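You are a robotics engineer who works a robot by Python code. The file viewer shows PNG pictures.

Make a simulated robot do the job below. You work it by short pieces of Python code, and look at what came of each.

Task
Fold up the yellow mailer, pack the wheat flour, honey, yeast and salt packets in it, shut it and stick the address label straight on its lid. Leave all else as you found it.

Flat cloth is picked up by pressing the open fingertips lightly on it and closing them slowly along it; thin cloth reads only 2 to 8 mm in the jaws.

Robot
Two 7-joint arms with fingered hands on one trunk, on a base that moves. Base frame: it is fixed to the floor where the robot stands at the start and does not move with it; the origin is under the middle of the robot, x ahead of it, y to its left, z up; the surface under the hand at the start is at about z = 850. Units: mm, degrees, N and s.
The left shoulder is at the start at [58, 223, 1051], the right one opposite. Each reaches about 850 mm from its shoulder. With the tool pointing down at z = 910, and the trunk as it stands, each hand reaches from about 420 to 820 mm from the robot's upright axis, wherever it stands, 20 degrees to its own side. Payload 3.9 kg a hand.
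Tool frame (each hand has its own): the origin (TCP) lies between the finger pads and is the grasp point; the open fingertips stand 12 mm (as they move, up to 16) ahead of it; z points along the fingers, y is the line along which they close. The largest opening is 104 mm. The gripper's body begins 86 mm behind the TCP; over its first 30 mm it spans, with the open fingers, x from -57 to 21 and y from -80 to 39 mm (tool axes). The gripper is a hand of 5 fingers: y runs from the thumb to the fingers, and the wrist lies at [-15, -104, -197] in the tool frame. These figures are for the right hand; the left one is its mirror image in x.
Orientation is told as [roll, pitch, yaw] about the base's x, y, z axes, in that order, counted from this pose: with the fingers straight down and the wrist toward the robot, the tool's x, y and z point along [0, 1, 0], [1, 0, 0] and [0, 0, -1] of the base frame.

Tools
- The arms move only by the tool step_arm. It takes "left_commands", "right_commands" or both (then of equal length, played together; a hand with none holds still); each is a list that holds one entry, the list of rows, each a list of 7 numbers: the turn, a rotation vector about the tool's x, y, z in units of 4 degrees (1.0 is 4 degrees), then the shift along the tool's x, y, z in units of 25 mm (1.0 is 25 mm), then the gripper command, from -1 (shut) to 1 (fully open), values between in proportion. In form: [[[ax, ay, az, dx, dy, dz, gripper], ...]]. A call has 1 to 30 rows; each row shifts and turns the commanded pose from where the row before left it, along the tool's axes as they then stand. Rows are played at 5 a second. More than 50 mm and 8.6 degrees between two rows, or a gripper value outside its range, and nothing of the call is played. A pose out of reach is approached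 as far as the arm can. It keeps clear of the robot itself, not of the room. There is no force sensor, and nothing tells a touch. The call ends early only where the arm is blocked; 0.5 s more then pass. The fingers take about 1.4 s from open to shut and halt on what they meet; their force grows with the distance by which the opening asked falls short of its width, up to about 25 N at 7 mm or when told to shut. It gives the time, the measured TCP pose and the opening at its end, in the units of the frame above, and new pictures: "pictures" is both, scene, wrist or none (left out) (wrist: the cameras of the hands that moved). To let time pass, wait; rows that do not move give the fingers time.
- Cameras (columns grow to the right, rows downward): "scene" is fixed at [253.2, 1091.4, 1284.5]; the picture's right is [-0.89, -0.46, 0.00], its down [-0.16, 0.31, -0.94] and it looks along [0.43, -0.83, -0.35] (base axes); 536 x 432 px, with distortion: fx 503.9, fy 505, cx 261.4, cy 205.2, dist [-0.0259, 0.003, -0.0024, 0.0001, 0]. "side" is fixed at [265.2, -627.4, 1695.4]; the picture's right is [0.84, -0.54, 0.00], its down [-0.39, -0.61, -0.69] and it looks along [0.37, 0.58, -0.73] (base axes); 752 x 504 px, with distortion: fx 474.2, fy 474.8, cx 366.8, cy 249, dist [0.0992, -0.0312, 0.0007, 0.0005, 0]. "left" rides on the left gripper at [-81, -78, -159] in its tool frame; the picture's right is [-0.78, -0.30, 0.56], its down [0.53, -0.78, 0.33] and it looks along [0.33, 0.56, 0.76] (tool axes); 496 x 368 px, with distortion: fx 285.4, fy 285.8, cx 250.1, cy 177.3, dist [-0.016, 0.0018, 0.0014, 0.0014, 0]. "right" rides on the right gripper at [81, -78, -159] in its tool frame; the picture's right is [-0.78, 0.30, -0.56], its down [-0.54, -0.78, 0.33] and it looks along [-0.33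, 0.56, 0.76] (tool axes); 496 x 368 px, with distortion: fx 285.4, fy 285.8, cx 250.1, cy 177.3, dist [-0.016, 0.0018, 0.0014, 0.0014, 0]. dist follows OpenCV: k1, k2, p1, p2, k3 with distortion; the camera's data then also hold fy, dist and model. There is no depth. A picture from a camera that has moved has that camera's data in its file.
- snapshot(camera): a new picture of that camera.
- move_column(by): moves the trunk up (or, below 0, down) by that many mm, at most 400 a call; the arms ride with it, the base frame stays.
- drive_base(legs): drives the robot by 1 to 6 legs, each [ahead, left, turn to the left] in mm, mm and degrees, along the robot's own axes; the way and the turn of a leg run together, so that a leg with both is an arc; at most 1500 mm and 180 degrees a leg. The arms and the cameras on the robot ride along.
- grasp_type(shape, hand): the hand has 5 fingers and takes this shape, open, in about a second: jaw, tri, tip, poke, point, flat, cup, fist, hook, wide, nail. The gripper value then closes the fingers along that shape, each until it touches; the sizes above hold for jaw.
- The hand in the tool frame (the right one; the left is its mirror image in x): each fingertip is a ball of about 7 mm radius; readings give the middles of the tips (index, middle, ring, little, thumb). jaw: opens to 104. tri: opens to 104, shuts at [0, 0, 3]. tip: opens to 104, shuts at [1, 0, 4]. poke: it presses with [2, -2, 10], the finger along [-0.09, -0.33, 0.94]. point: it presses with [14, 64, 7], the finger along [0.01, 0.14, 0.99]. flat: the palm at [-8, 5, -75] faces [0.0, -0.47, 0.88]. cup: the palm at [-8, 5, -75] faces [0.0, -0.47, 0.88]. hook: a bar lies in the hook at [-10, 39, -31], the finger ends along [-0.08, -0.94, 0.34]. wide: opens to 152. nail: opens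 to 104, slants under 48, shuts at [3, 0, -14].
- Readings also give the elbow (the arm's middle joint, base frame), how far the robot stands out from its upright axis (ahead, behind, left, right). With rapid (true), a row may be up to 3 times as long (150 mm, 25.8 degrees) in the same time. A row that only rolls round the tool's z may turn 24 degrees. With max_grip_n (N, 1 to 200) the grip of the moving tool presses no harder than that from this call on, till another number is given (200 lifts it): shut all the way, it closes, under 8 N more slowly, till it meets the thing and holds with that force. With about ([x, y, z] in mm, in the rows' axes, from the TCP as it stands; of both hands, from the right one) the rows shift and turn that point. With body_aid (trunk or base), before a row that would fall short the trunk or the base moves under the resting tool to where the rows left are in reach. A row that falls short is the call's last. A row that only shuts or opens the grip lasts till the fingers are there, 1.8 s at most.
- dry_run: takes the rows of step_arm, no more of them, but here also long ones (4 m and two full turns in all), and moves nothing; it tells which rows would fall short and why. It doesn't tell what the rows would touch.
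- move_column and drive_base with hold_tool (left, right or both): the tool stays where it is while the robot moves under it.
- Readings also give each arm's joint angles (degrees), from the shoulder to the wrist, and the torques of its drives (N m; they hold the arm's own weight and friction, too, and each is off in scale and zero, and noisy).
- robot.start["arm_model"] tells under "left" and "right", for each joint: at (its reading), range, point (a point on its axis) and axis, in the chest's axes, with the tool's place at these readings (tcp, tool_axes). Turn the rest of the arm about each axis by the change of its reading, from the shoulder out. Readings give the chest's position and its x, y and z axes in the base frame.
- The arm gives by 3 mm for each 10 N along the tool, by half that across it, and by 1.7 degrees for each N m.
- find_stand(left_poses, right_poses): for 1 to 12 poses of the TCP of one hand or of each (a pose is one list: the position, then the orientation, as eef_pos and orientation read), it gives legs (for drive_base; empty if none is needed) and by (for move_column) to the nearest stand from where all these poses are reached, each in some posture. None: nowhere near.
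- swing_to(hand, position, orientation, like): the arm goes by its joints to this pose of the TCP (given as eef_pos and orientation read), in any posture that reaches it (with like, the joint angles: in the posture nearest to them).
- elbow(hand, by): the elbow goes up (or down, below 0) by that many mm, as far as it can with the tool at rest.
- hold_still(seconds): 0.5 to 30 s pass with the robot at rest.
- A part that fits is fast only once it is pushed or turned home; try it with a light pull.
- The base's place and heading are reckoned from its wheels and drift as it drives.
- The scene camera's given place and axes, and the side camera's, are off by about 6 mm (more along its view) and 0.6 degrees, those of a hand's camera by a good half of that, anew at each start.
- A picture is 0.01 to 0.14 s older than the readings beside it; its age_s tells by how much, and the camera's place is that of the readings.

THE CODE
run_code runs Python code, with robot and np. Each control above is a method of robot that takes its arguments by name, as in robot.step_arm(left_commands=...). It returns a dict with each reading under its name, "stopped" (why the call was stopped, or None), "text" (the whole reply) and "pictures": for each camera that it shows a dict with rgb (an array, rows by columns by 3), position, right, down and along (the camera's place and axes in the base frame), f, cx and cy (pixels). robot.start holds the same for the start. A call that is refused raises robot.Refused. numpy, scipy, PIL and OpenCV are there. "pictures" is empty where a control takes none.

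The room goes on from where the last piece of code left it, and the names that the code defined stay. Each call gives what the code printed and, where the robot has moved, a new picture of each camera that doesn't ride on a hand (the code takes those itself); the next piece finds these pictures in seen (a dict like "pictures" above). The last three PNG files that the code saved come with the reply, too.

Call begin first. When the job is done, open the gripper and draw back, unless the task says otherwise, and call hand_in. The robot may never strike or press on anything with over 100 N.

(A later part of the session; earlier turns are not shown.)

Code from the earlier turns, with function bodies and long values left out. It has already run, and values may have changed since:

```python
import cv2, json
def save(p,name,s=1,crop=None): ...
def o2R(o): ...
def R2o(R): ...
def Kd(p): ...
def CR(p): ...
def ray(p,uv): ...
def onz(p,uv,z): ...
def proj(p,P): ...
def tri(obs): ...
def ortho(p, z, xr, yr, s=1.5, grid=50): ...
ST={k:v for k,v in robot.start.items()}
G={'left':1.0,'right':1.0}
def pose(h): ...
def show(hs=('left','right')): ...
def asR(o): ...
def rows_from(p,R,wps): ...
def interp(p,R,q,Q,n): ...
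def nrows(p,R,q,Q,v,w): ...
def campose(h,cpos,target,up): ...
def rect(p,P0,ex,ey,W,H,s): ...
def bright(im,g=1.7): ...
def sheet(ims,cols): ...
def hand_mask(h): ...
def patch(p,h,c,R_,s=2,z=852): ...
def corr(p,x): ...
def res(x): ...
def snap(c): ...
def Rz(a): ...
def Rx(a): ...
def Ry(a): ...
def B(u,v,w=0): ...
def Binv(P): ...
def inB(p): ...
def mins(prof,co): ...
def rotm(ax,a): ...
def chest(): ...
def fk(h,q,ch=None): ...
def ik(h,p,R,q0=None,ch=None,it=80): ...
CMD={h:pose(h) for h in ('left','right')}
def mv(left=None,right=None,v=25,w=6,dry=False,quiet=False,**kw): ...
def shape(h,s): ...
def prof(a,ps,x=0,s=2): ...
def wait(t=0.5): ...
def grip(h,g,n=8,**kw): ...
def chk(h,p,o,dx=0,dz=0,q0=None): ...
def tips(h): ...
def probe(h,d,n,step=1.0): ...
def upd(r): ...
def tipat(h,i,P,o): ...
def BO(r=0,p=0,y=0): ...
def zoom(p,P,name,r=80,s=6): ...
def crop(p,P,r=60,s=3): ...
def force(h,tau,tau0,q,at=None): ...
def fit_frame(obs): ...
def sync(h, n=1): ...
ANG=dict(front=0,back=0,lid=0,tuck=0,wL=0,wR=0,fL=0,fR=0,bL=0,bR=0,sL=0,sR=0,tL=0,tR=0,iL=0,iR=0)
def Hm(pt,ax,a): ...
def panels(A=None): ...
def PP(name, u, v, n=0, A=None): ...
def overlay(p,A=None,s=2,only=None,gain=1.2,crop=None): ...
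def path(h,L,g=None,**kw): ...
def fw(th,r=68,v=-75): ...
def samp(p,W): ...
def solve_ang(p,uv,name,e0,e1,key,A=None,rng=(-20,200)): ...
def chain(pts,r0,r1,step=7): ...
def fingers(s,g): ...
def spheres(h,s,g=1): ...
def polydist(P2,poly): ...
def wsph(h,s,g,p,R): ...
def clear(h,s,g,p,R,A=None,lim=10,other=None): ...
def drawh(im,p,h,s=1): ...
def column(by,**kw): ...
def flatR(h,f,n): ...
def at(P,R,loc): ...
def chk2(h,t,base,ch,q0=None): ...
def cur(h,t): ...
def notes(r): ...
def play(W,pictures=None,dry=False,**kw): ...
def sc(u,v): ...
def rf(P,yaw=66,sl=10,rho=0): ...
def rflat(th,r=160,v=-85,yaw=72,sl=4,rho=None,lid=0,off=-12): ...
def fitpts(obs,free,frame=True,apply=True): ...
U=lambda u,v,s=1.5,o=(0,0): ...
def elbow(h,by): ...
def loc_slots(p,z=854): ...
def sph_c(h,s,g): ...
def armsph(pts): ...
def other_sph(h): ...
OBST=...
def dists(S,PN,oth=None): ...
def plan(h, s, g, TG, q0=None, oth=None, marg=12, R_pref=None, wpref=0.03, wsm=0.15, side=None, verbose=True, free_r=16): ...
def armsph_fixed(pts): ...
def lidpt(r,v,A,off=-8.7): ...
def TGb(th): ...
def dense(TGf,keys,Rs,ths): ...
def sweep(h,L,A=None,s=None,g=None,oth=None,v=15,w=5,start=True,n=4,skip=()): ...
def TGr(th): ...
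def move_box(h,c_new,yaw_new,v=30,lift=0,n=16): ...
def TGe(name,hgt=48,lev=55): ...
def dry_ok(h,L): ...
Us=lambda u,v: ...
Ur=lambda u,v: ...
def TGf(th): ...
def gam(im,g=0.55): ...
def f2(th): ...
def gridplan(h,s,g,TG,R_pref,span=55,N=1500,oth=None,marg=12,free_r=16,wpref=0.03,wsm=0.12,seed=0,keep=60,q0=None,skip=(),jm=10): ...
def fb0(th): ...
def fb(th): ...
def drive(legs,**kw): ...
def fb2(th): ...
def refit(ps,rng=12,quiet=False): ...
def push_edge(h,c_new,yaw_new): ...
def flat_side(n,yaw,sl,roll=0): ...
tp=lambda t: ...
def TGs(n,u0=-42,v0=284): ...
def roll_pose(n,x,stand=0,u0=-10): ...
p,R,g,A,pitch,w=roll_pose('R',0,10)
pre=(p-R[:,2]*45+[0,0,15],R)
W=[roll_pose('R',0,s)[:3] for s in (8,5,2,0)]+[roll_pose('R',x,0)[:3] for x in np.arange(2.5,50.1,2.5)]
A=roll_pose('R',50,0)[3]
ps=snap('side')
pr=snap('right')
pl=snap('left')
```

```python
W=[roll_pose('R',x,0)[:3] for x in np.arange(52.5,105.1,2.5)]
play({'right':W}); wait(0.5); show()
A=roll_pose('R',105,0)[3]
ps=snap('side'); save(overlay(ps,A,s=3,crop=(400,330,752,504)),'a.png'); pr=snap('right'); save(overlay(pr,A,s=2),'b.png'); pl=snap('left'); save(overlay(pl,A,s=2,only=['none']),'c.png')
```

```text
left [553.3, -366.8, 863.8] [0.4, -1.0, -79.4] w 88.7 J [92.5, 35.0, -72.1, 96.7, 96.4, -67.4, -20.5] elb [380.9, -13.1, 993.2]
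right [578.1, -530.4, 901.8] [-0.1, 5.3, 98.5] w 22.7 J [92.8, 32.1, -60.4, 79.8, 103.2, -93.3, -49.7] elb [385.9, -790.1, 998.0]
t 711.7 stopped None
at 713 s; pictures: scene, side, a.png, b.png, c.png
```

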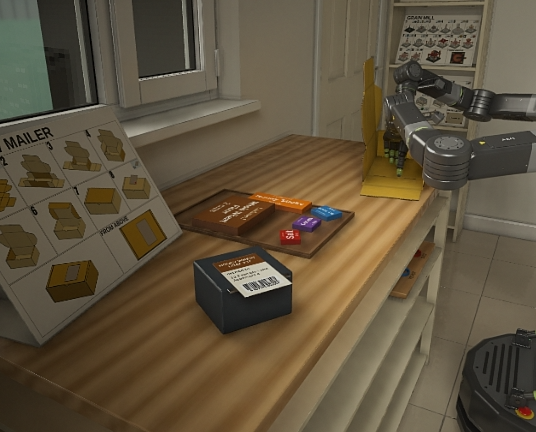

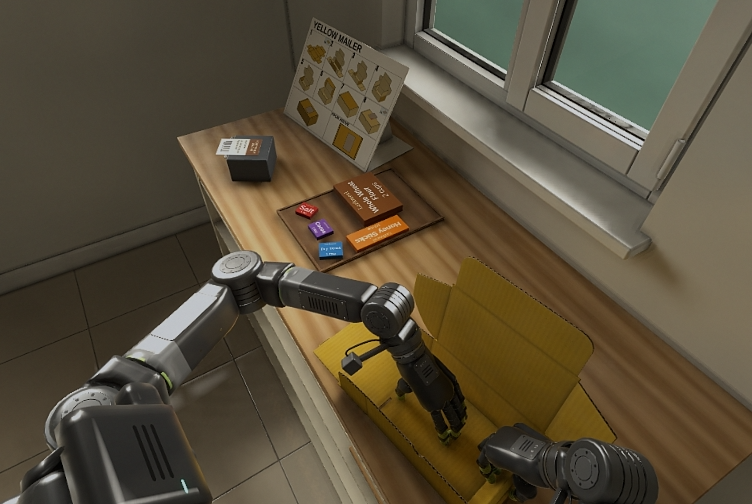

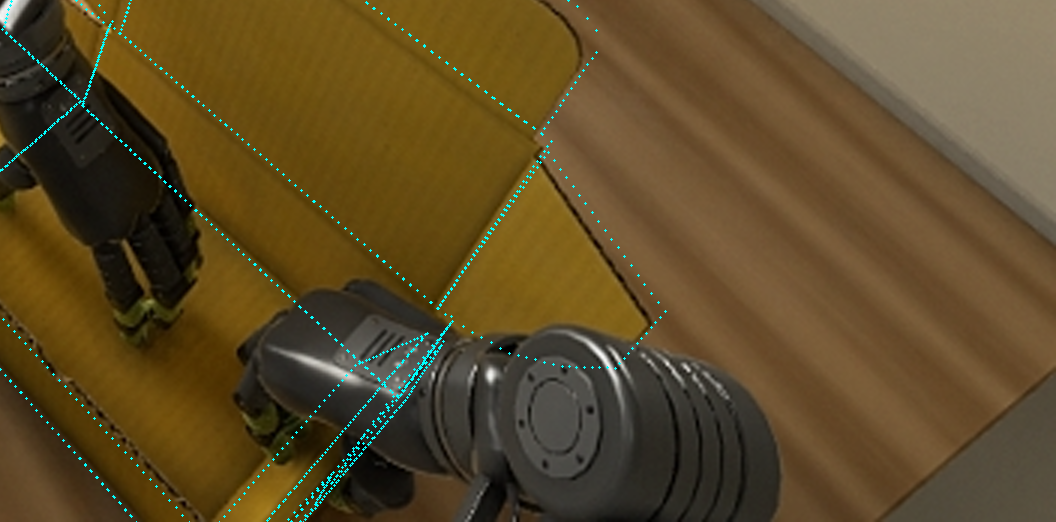

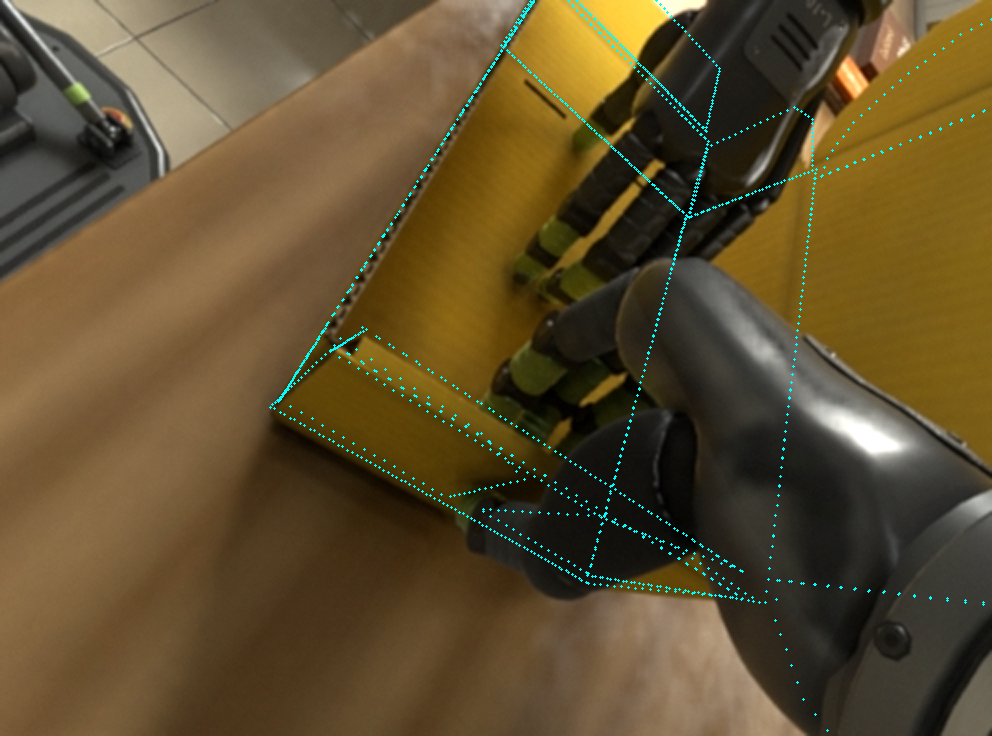

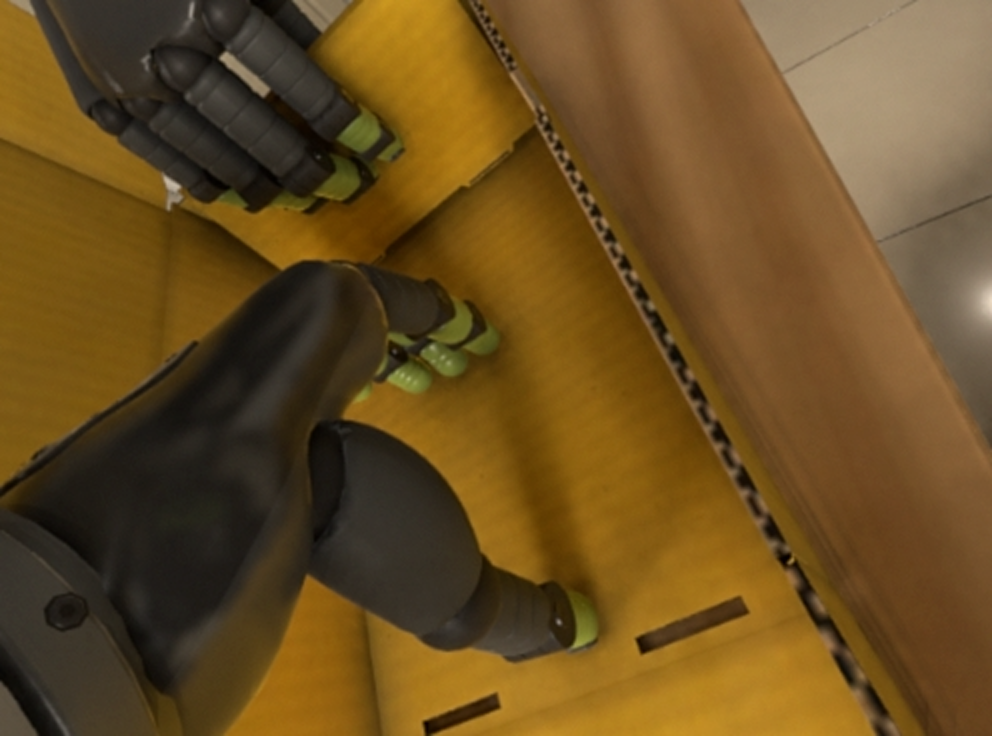

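```python
W=[roll_pose('R',x,0)[:3] for x in np.arange(107.5,120.1,2.5)]
play({'right':W},max_grip_n=20); grip('right',-1,8); show()
A=roll_pose('R',120,0)[3]
pl=snap('left'); save(crop(pl['rgb'],(60,0,300,170),4) if False else cv2.resize(bright(pl['rgb'],1.3)[0:180,60:320],None,fx=4,fy=4,interpolation=cv2.INTER_CUBIC),'c.png'); pr=snap('right'); save(overlay(pr,A,s=2),'b.png')
```

```text
left [552.6, -367.0, 863.5] [0.4, -1.0, -79.5] w 87.8 J [92.5, 35.0, -72.1, 96.7, 96.5, -67.5, -20.6] elb [380.9, -13.1, 993.2]
right [578.4, -534.3, 898.4] [0.1, 2.6, 99.1] w 20.0 J [91.2, 33.0, -59.1, 79.2, 104.7, -92.8, -51.7] elb [381.4, -795.6, 987.7]
t 717.9 stopped None
at 718 s; pictures: scene, side, c.png, b.png
```

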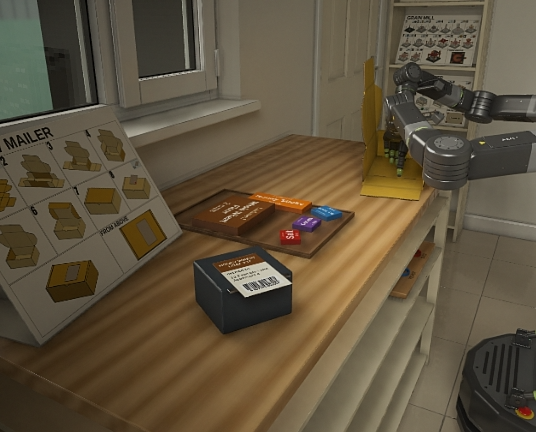

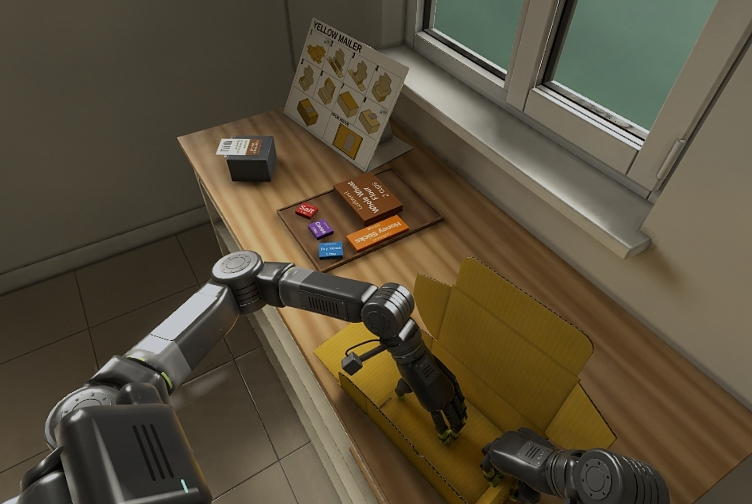

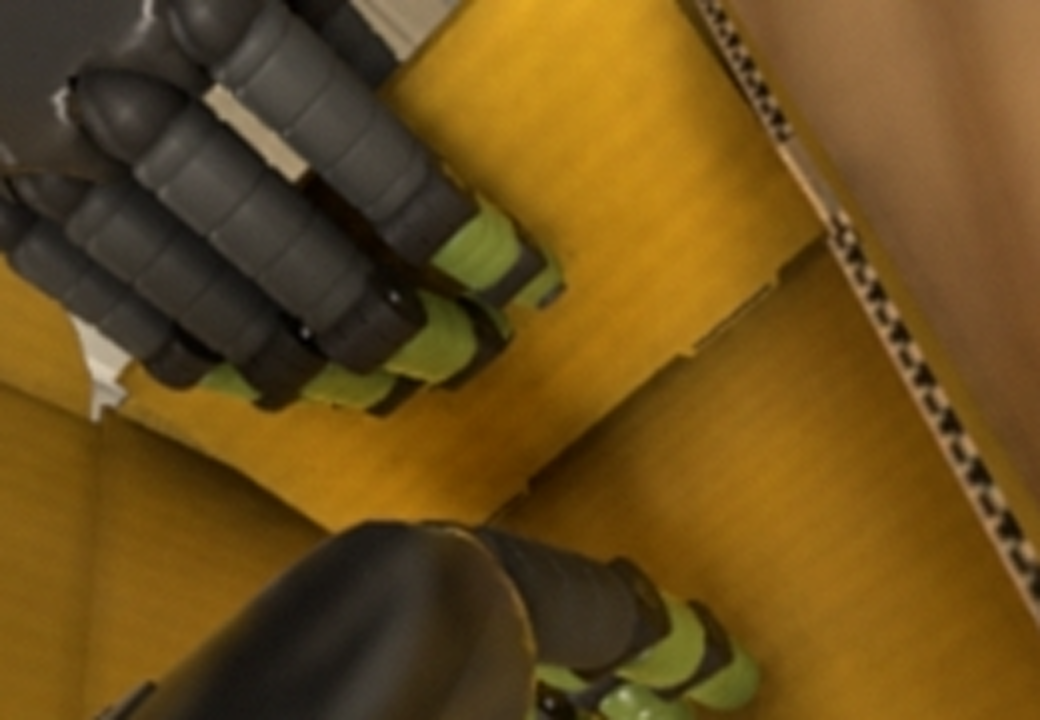

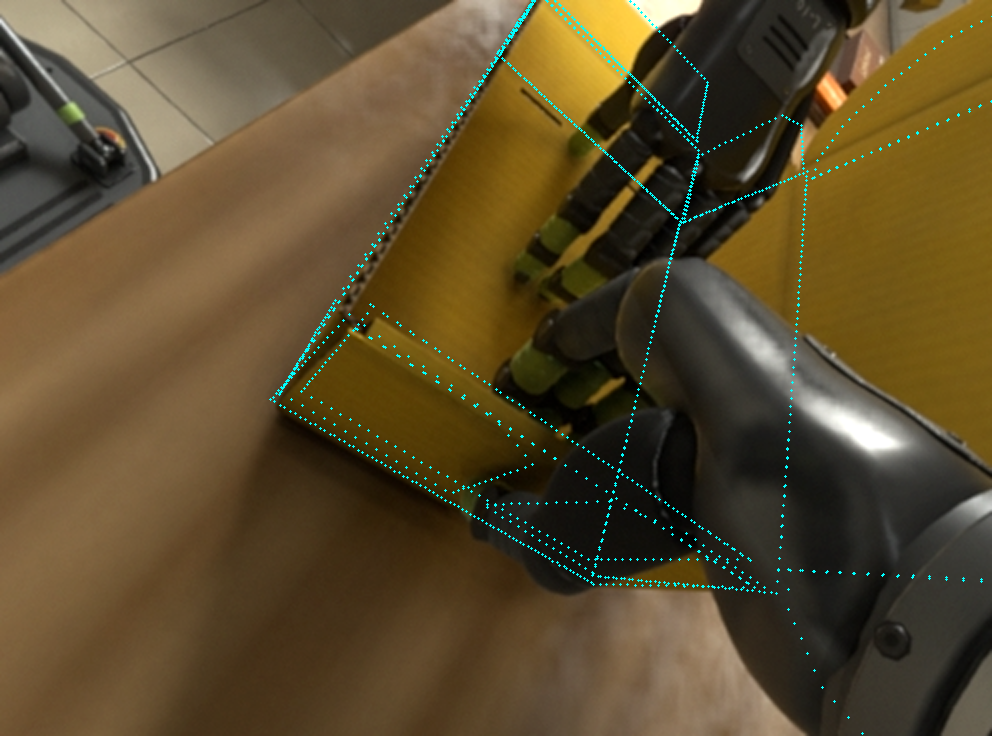

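```python
A={'sR':90,'tR':82,'iR':82}
for wz in (35,30,25,20,16):
  for pitch in (-10,0,10):
    w=(11+(82-wz)*np.tan(np.radians(16)))/2+7.2; g=(w-7.5)/52*2-1
    p=B(-10,-124.7-7.2+w,wz+3); R=BO(0,pitch,90)
    print(wz,pitch,round(g,2),clear('right','jaw',g,p,R,A,5),'|',clear('right','jaw',-0.8,B(-10,-119,wz+3),R,{'sR':90,'tR':90,'iR':90},5))
print(tips('right')); print(Binv(np.array(tips('right'))).round(1))
```

```text
35 -10 -0.54 [(-0.3, 'iR', 'index'), (-0.3, 'iR', 'middle'), (-0.3, 'sR', 'thumb'), (0.4, 'fR', 'thumb'), (1.1, 'iR', 'ring'), (3.4, 'iR', 'little')] | [(-0.4, 'sR', 'thumb'), (-0.2, 'iR', 'little'), (0.2, 'iR', 'index'), (0.2, 'iR', 'middle'), (0.3, 'fR', 'thumb'), (0.5, 'iR', 'ring'), (0.7, 'tR', 'little')]
35 0 -0.54 [(-1.6, 'iR', 'index'), (-1.6, 'iR', 'middle'), (0.4, 'iR', 'ring'), (0.5, 'sR', 'thumb'), (1.2, 'fR', 'thumb')] | [(-0.3, 'iR', 'index'), (-0.3, 'iR', 'middle'), (0.3, 'sR', 'thumb'), (0.7, 'iR', 'ring'), (1.0, 'fR', 'thumb'), (2.2, 'iR', 'little')]
35 10 -0.54 [(-3.5, 'iR', 'middle'), (-3.4, 'iR', 'index'), (-2.1, 'sR', 'thumb'), (-1.4, 'fR', 'thumb'), (-0.8, 'iR', 'ring'), (-0.5, 'tR', 'thumb')] | [(-1.2, 'iR', 'index'), (-1.2, 'iR', 'middle'), (-1.0, 'sR', 'thumb'), (-0.3, 'fR', 'thumb'), (0.5, 'iR', 'ring'), (3.2, 'tR', 'thumb'), (4.2, 'iR', 'little')]
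30 -10 -0.51 [(-0.3, 'iR', 'index'), (-0.3, 'iR', 'middle'), (-0.3, 'sR', 'thumb'), (0.4, 'fR', 'thumb'), (1.1, 'iR', 'ring'), (3.3, 'iR', 'little')] | [(-0.8, 'iR', 'little'), (-0.8, 'tR', 'little'), (-0.4, 'sR', 'thumb'), (0.2, 'iR', 'index'), (0.2, 'iR', 'middle'), (0.3, 'fR', 'thumb'), (0.5, 'iR', 'ring'), (4.7, 'tR', 'ring')]
30 0 -0.51 [(-1.6, 'iR', 'index'), (-1.6, 'iR', 'middle'), (0.4, 'iR', 'ring'), (0.5, 'sR', 'thumb'), (1.2, 'fR', 'thumb'), (5.0, 'iR', 'little')] | [(-0.3, 'iR', 'index'), (-0.3, 'iR', 'middle'), (0.3, 'sR', 'thumb'), (0.7, 'iR', 'ring'), (1.0, 'fR', 'thumb'), (2.2, 'iR', 'little')]
30 10 -0.51 [(-3.5, 'iR', 'middle'), (-3.4, 'iR', 'index'), (-2.2, 'sR', 'thumb'), (-1.5, 'fR', 'thumb'), (-0.9, 'iR', 'ring'), (-0.9, 'tR', 'thumb')] | [(-1.2, 'iR', 'index'), (-1.2, 'iR', 'middle'), (-1.0, 'sR', 'thumb'), (-0.3, 'fR', 'thumb'), (0.5, 'iR', 'ring'), (4.2, 'iR', 'little'), (4.2, 'tR', 'thumb')]
25 -10 -0.49 [(-0.3, 'iR', 'middle'), (-0.3, 'sR', 'thumb'), (-0.2, 'iR', 'index'), (0.4, 'fR', 'thumb'), (1.1, 'iR', 'ring'), (3.3, 'iR', 'little')] | [(-1.9, 'iR', 'little'), (-1.9, 'tR', 'little'), (-0.4, 'sR', 'thumb'), (0.2, 'iR', 'index'), (0.2, 'iR', 'middle'), (0.3, 'fR', 'thumb'), (0.5, 'iR', 'ring'), (3.7, 'tR', 'ring'), (4.0, 'bR', 'little')]
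25 0 -0.49 [(-1.6, 'iR', 'index'), (-1.6, 'iR', 'middle'), (0.4, 'iR', 'ring'), (0.5, 'sR', 'thumb'), (1.2, 'fR', 'thumb'), (4.9, 'iR', 'little')] | [(-0.3, 'iR', 'index'), (-0.3, 'iR', 'middle'), (0.3, 'sR', 'thumb'), (0.7, 'iR', 'ring'), (1.0, 'fR', 'thumb'), (2.2, 'iR', 'little')]
25 10 -0.49 [(-3.6, 'iR', 'middle'), (-3.4, 'iR', 'index'), (-2.3, 'sR', 'thumb'), (-2.3, 'tR', 'thumb'), (-1.6, 'fR', 'thumb'), (-0.9, 'iR', 'ring'), (4.1, 'iR', 'thumb')] | [(-1.2, 'iR', 'index'), (-1.2, 'iR', 'middle'), (-1.0, 'sR', 'thumb'), (-0.3, 'fR', 'thumb'), (0.5, 'iR', 'ring'), (3.0, 'tR', 'thumb'), (4.2, 'iR', 'little')]
20 -10 -0.46 [(-0.3, 'sR', 'thumb'), (-0.2, 'iR', 'index'), (-0.2, 'iR', 'middle'), (0.4, 'fR', 'thumb'), (1.2, 'iR', 'ring'), (3.3, 'iR', 'little')] | [(-3.8, 'iR', 'little'), (-3.8, 'tR', 'little'), (-0.4, 'sR', 'thumb'), (0.2, 'iR', 'index'), (0.2, 'iR', 'middle'), (0.3, 'fR', 'thumb'), (0.5, 'iR', 'ring'), (2.1, 'tR', 'ring'), (2.6, 'bR', 'little'), (3.8, 'sR', 'little'), (4.4, 'tR', 'index')]
20 0 -0.46 [(-1.6, 'iR', 'index'), (-1.6, 'iR', 'middle'), (0.4, 'iR', 'ring'), (0.5, 'sR', 'thumb'), (1.2, 'fR', 'thumb'), (4.2, 'tR', 'thumb'), (4.9, 'iR', 'little')] | [(-0.3, 'iR', 'index'), (-0.3, 'iR', 'middle'), (0.3, 'sR', 'thumb'), (0.7, 'iR', 'ring'), (1.0, 'fR', 'thumb'), (2.2, 'iR', 'little')]
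20 10 -0.46 [(-5.2, 'sR', 'thumb'), (-5.2, 'tR', 'thumb'), (-3.6, 'iR', 'middle'), (-3.5, 'iR', 'index'), (-1.8, 'fR', 'thumb'), (-0.9, 'iR', 'ring'), (1.9, 'iR', 'thumb')] | [(-1.2, 'iR', 'index'), (-1.2, 'iR', 'middle'), (-1.0, 'sR', 'thumb'), (-0.2, 'fR', 'thumb'), (0.5, 'iR', 'ring'), (1.2, 'tR', 'thumb'), (4.2, 'iR', 'little')]
16 -10 -0.44 [(-0.3, 'sR', 'thumb'), (-0.2, 'iR', 'index'), (-0.2, 'iR', 'middle'), (0.4, 'fR', 'thumb'), (1.2, 'iR', 'ring'), (3.2, 'iR', 'little')] | [(-5.2, 'iR', 'little'), (-5.2, 'tR', 'little'), (-0.4, 'sR', 'thumb'), (0.2, 'iR', 'index'), (0.2, 'iR', 'middle'), (0.4, 'fR', 'thumb'), (0.5, 'iR', 'ring'), (1.2, 'bR', 'little'), (1.2, 'tR', 'ring'), (2.4, 'sR', 'little'), (3.8, 'tR', 'index'), (4.6, 'tR', 'middle'), (4.7, 'iR', 'palm'), (4.7, 'tR', 'palm')]
16 0 -0.44 [(-1.6, 'iR', 'index'), (-1.6, 'iR', 'middle'), (0.4, 'iR', 'ring'), (0.5, 'sR', 'thumb'), (1.3, 'fR', 'thumb'), (3.0, 'tR', 'thumb'), (4.9, 'iR', 'little'), (5.0, 'base', 'middle')] | [(-0.3, 'iR', 'index'), (-0.3, 'iR', 'middle'), (0.3, 'sR', 'thumb'), (0.7, 'iR', 'ring'), (1.1, 'fR', 'thumb'), (2.2, 'iR', 'little'), (5.0, 'base', 'middle')]
16 10 -0.44 [(-6.4, 'sR', 'thumb'), (-6.4, 'tR', 'thumb'), (-3.6, 'iR', 'middle'), (-3.5, 'iR', 'index'), (-2.3, 'fR', 'thumb'), (-1.0, 'iR', 'ring'), (-0.2, 'iR', 'thumb'), (1.3, 'base', 'middle'), (1.6, 'base', 'index'), (4.1, 'table', 'middle'), (4.4, 'table', 'index')] | [(-1.2, 'iR', 'index'), (-1.2, 'iR', 'middle'), (-1.0, 'sR', 'thumb'), (-0.2, 'fR', 'thumb'), (-0.1, 'tR', 'thumb'), (0.5, 'iR', 'ring'), (2.9, 'base', 'middle'), (3.0, 'base', 'index'), (4.2, 'iR', 'little')]
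[[ 570.08524107 -520.98907523  894.95122258]
 [ 586.72885177 -516.77026281  895.65253895]
 [ 602.62448825 -515.4579905   897.48193296]
 [ 618.26198426 -511.78704798  909.61424105]
 [ 580.77401248 -547.88117716  896.82339232]]
[[ -14.8 -103.7   43.5]
 [   2.3 -102.    44.2]
 [  18.2 -103.2   46. ]
 [  34.2 -101.9   58.1]
 [  -8.4 -131.9   45.3]]
at 718 s; pictures: none, as the robot has not moved
```

```python
R=BO(0,-2,90)
def lowp(wz,ph=18):
    w=(11+(82-wz)*np.tan(np.radians(ph)))/2+7.4; return (B(-8,-125.5-7.2+w,wz+3),R,(w-7.5)/52*2-1)
W=[lowp(43)]*3+[lowp(z) for z in (39,35,31,27,23,20,18,18)]
play({'right':W},max_grip_n=200); print(ST['right_width'])
p0=CMD['right'][0]; p1=B(-8,-119.5,21)
play({'right':[(p0+(p1-p0)*k/8,R,G['right']+(-1-G['right'])*k/8) for k in range(1,9)]}); grip('right',-1,6); show(); print(Binv(np.array(tips('right'))).round(1))
A=roll_pose('R',120,0)[3]
pl=snap('left'); save(cv2.resize(bright(pl['rgb'],1.3)[0:180,60:320],None,fx=4,fy=4,interpolation=cv2.INTER_CUBIC),'c.png'); pr=snap('right'); save(overlay(pr,A,s=2),'b.png')
```

```text
31.5
left [553.1, -366.3, 863.6] [0.6, -1.0, -79.2] w 87.6 J [92.5, 35.1, -72.1, 96.9, 96.4, -67.3, -20.3] elb [381.9, -10.9, 991.1]
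right [580.1, -535.5, 872.1] [0.1, -1.9, 99.0] w 11.3 J [86.2, 34.4, -57.2, 79.2, 105.6, -89.5, -55.1] elb [372.9, -803.6, 968.5]
t 726.6 stopped None
[[ -11.  -109.3   17.4]
 [   3.7 -108.5   18.2]
 [  20.  -108.3   22.3]
 [  34.7 -108.    32.3]
 [  -7.6 -126.9   18.6]]
at 727 s; pictures: scene, side, c.png, b.png
```

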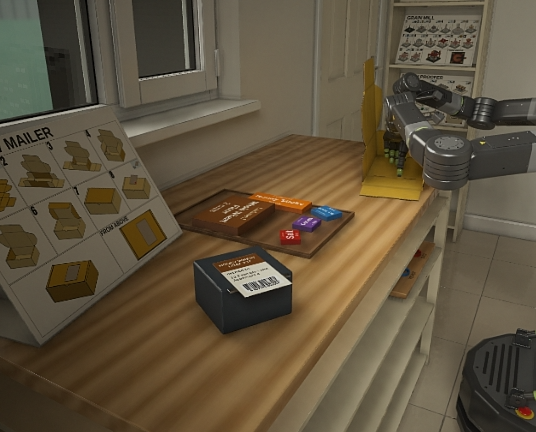

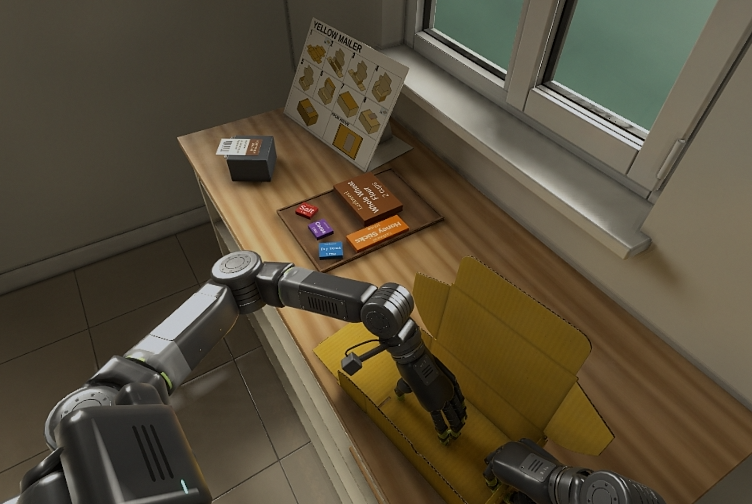

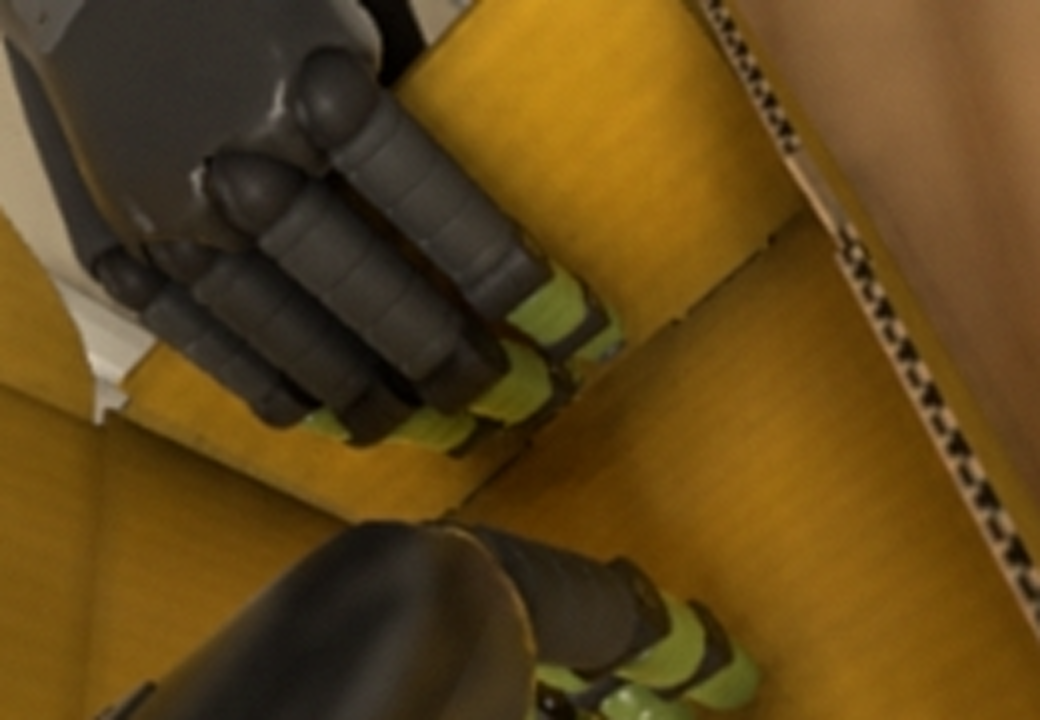

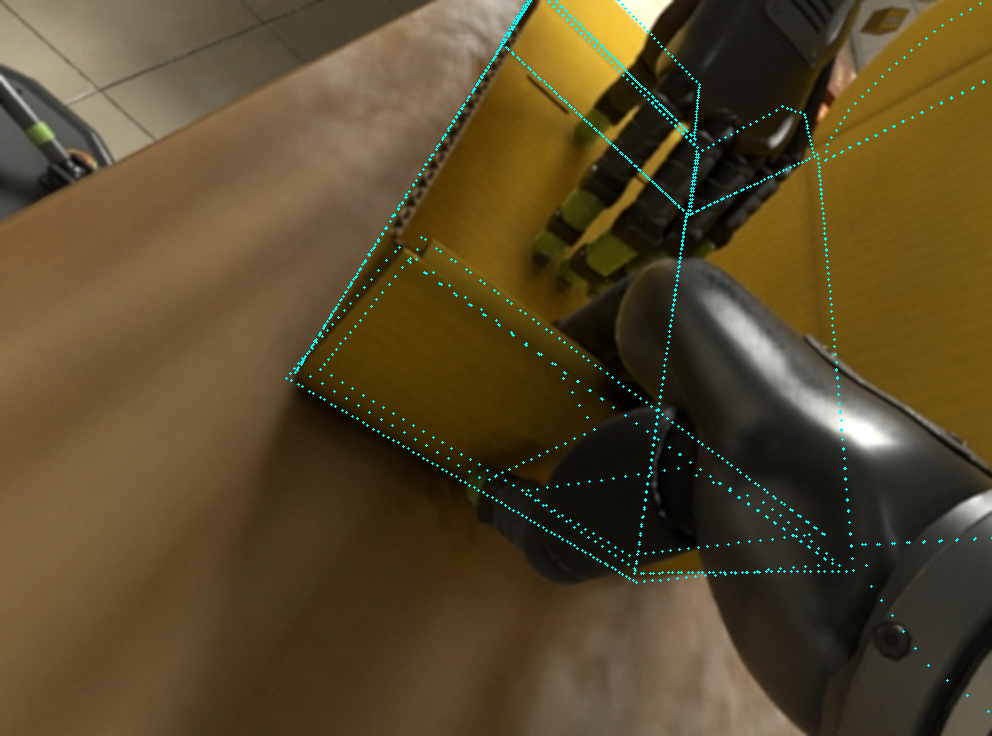

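```python
p0,R=CMD['right']
play({'right':[(p0,R,g) for g in np.linspace(-0.85,-0.3,8)]}); wait(1)
pl=snap('left'); save(cv2.resize(bright(pl['rgb'],1.3)[0:180,60:320],None,fx=4,fy=4,interpolation=cv2.INTER_CUBIC),'c.png'); show()
```

```text
left [553.0, -366.7, 863.6] [0.4, -1.0, -79.3] w 88.6 J [92.6, 35.1, -72.2, 96.9, 96.3, -67.3, -20.0] elb [381.9, -10.9, 991.1]
right [580.0, -534.3, 870.7] [0.0, -2.0, 98.6] w 37.5 J [86.2, 34.4, -57.2, 79.3, 105.5, -89.4, -55.0] elb [372.3, -802.9, 966.9]
t 732.4 stopped None
at 732 s; pictures: scene, side, c.png
```

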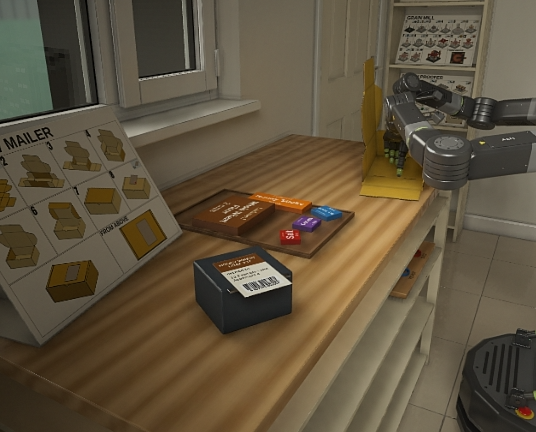

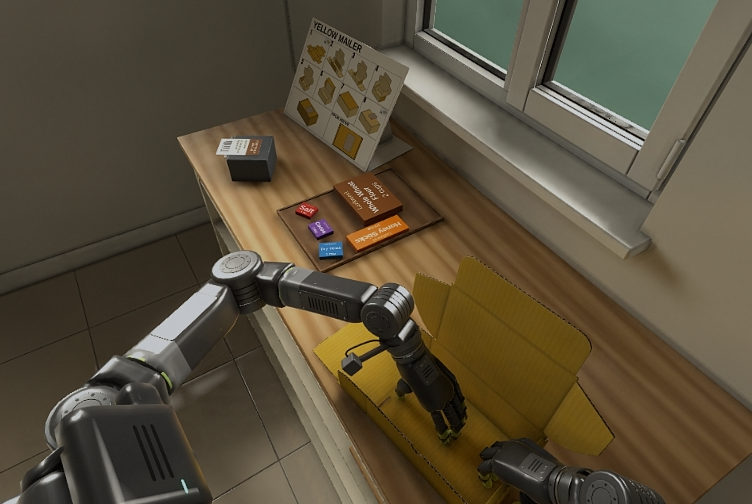

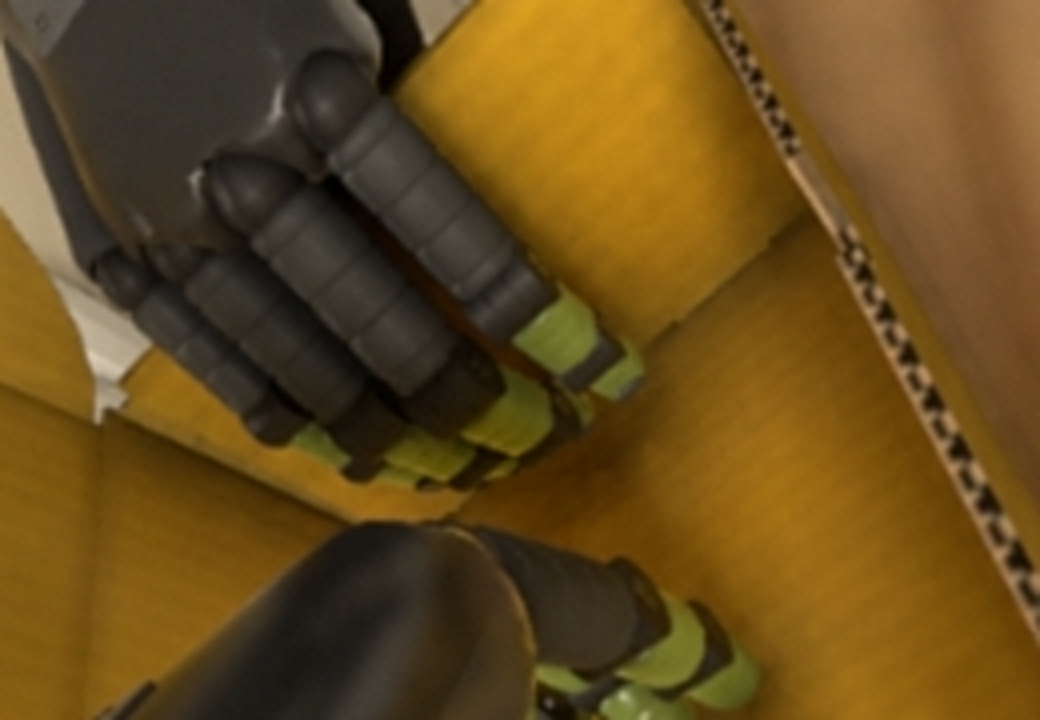

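```python
ANG.update(sR=90,tR=90,iR=90,fR=90,bR=90,front=88,back=85)
p0,R=CMD['right']
mv(right=(p0+[0,0,110],R,-0.2),v=15)
pl=snap('left'); pr=snap('right'); ps=snap('side')
save(overlay(pl,s=2),'c.png'); save(overlay(pr,s=2),'b.png'); save(overlay(ps,s=3,crop=(300,230,660,504)),'a.png')
```

```text
err right [ 1.6 -0.2  0.2] [ 0.   0.  -0.2]
at 737 s; pictures: scene, side, c.png, b.png, a.png
```

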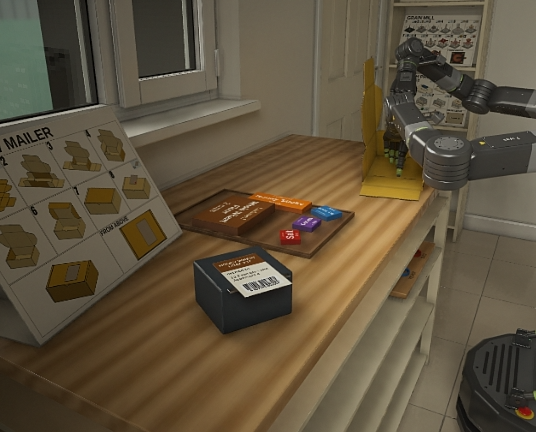

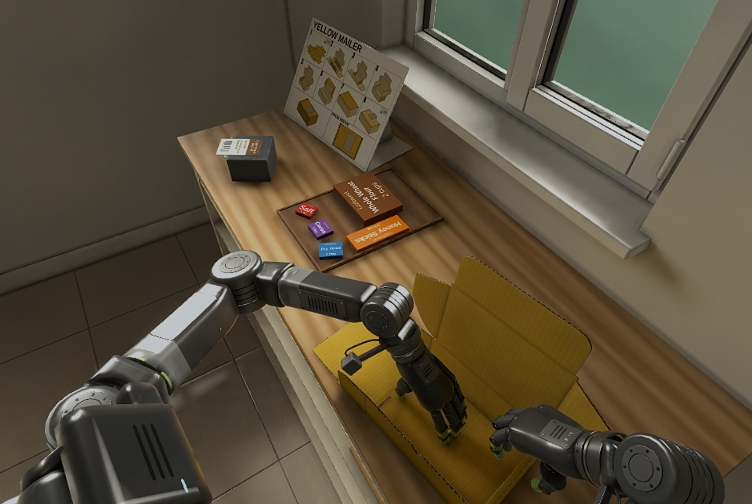

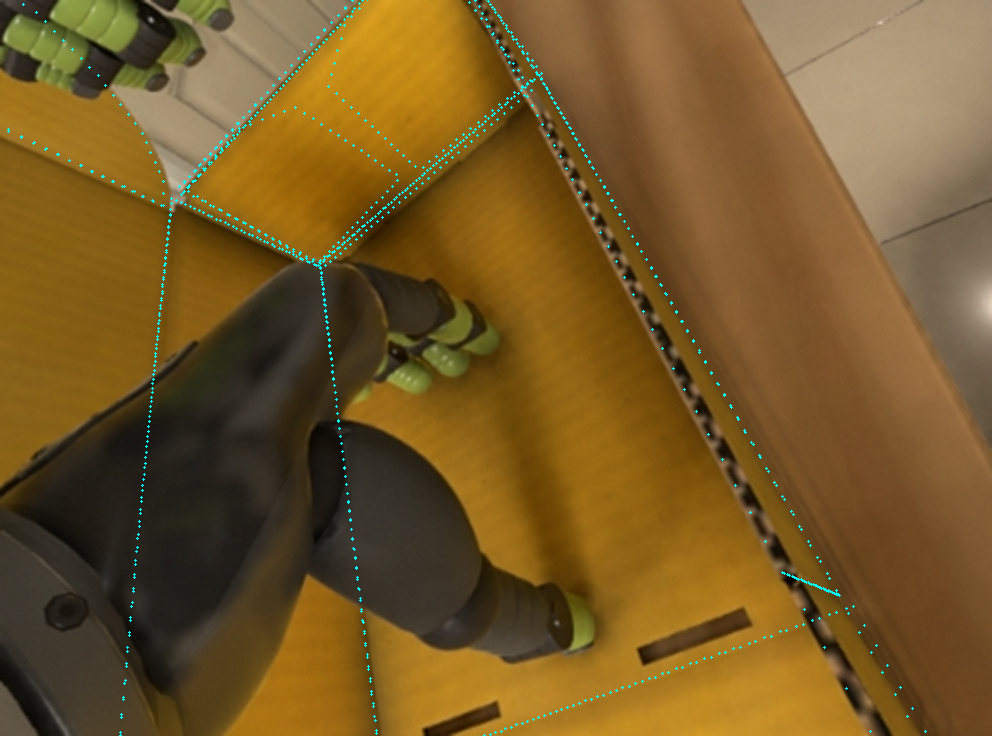

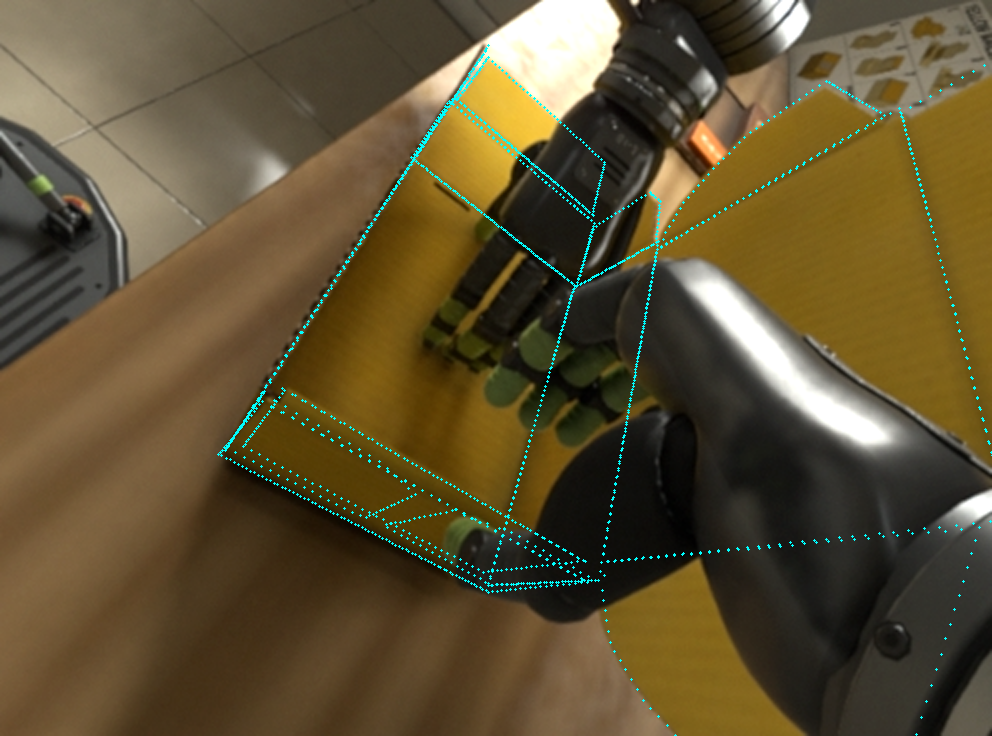

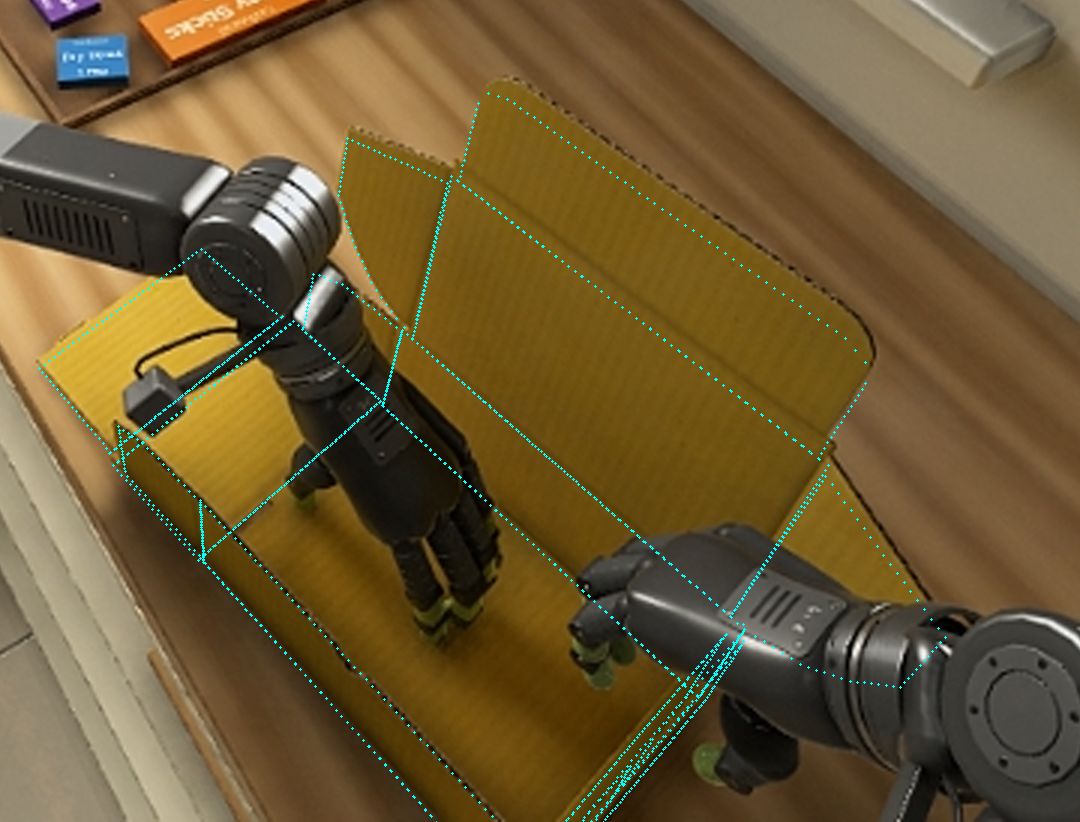

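```python
ANG.update(front=87,back=83,lid=1)
p0,R=CMD['left']
mv(left=(p0+[0,0,15],),v=5,quiet=True)
L=[(B(-15,60,130),R),(B(-30,200,170),BO(0,0,-60))]
sweep('left',L)
mv(left=L[0],v=15,quiet=True); mv(left=L[1],v=20,w=5)
pl=snap('left'); pr=snap('right'); ps=snap('side')
refit([pl,pr,ps])
save(overlay(pl,s=2),'c.png'); save(overlay(pr,s=2),'b.png'); save(overlay(ps,s=3,crop=(300,230,660,504)),'a.png'); show(); print(OBST)
```

```text
sweep left [(17.6, 'base', 'middle', 0), (20.4, 'obst3', 'middle', 0), (22.8, 'sL', 'thumb', 0), (40.0, 'back', 'little', 0)]
  err left [ 1.8 -0.7 -0.5] [-0.   0.4 -0.5]
fit [ 572.5 -414.4] 10.07 res [[-0.4, 1.9], [-0.4, 0.1], [-1.1, -2.2], [-1.2, -3.8], [3.3, 4.0]]
fit [ 569.2 -415.9] 8.8 res [[0.4, 2.1], [0.2, 1.9], [-0.2, -2.0], [-0.5, -1.9]]
left [510.5, -223.9, 1021.0] [-0.3, 0.2, -51.7] w 95.3 J [108.7, 55.5, -62.6, 107.8, 102.3, -83.4, 5.6] elb [300.7, 75.5, 1063.9]
right [580.9, -535.3, 982.4] [0.1, -2.0, 98.8] w 42.6 J [98.1, 31.0, -54.7, 73.0, 110.0, -98.4, -49.7] elb [390.0, -783.1, 1025.6]
t 745.0 stopped None
[(array([565.,  22., 840.]), array([940., 295., 905.])), (array([ 990., -380.,  990.]), array([1200.,  900., 1035.])), (array([ 1065., -1500.,     0.]), array([1300., 1500., 2500.])), (array([ 422., -690.,    0.]), array([1070. ,  780. ,  851.5]))]
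at 745 s; pictures: scene, side, c.png, b.png, a.png
```

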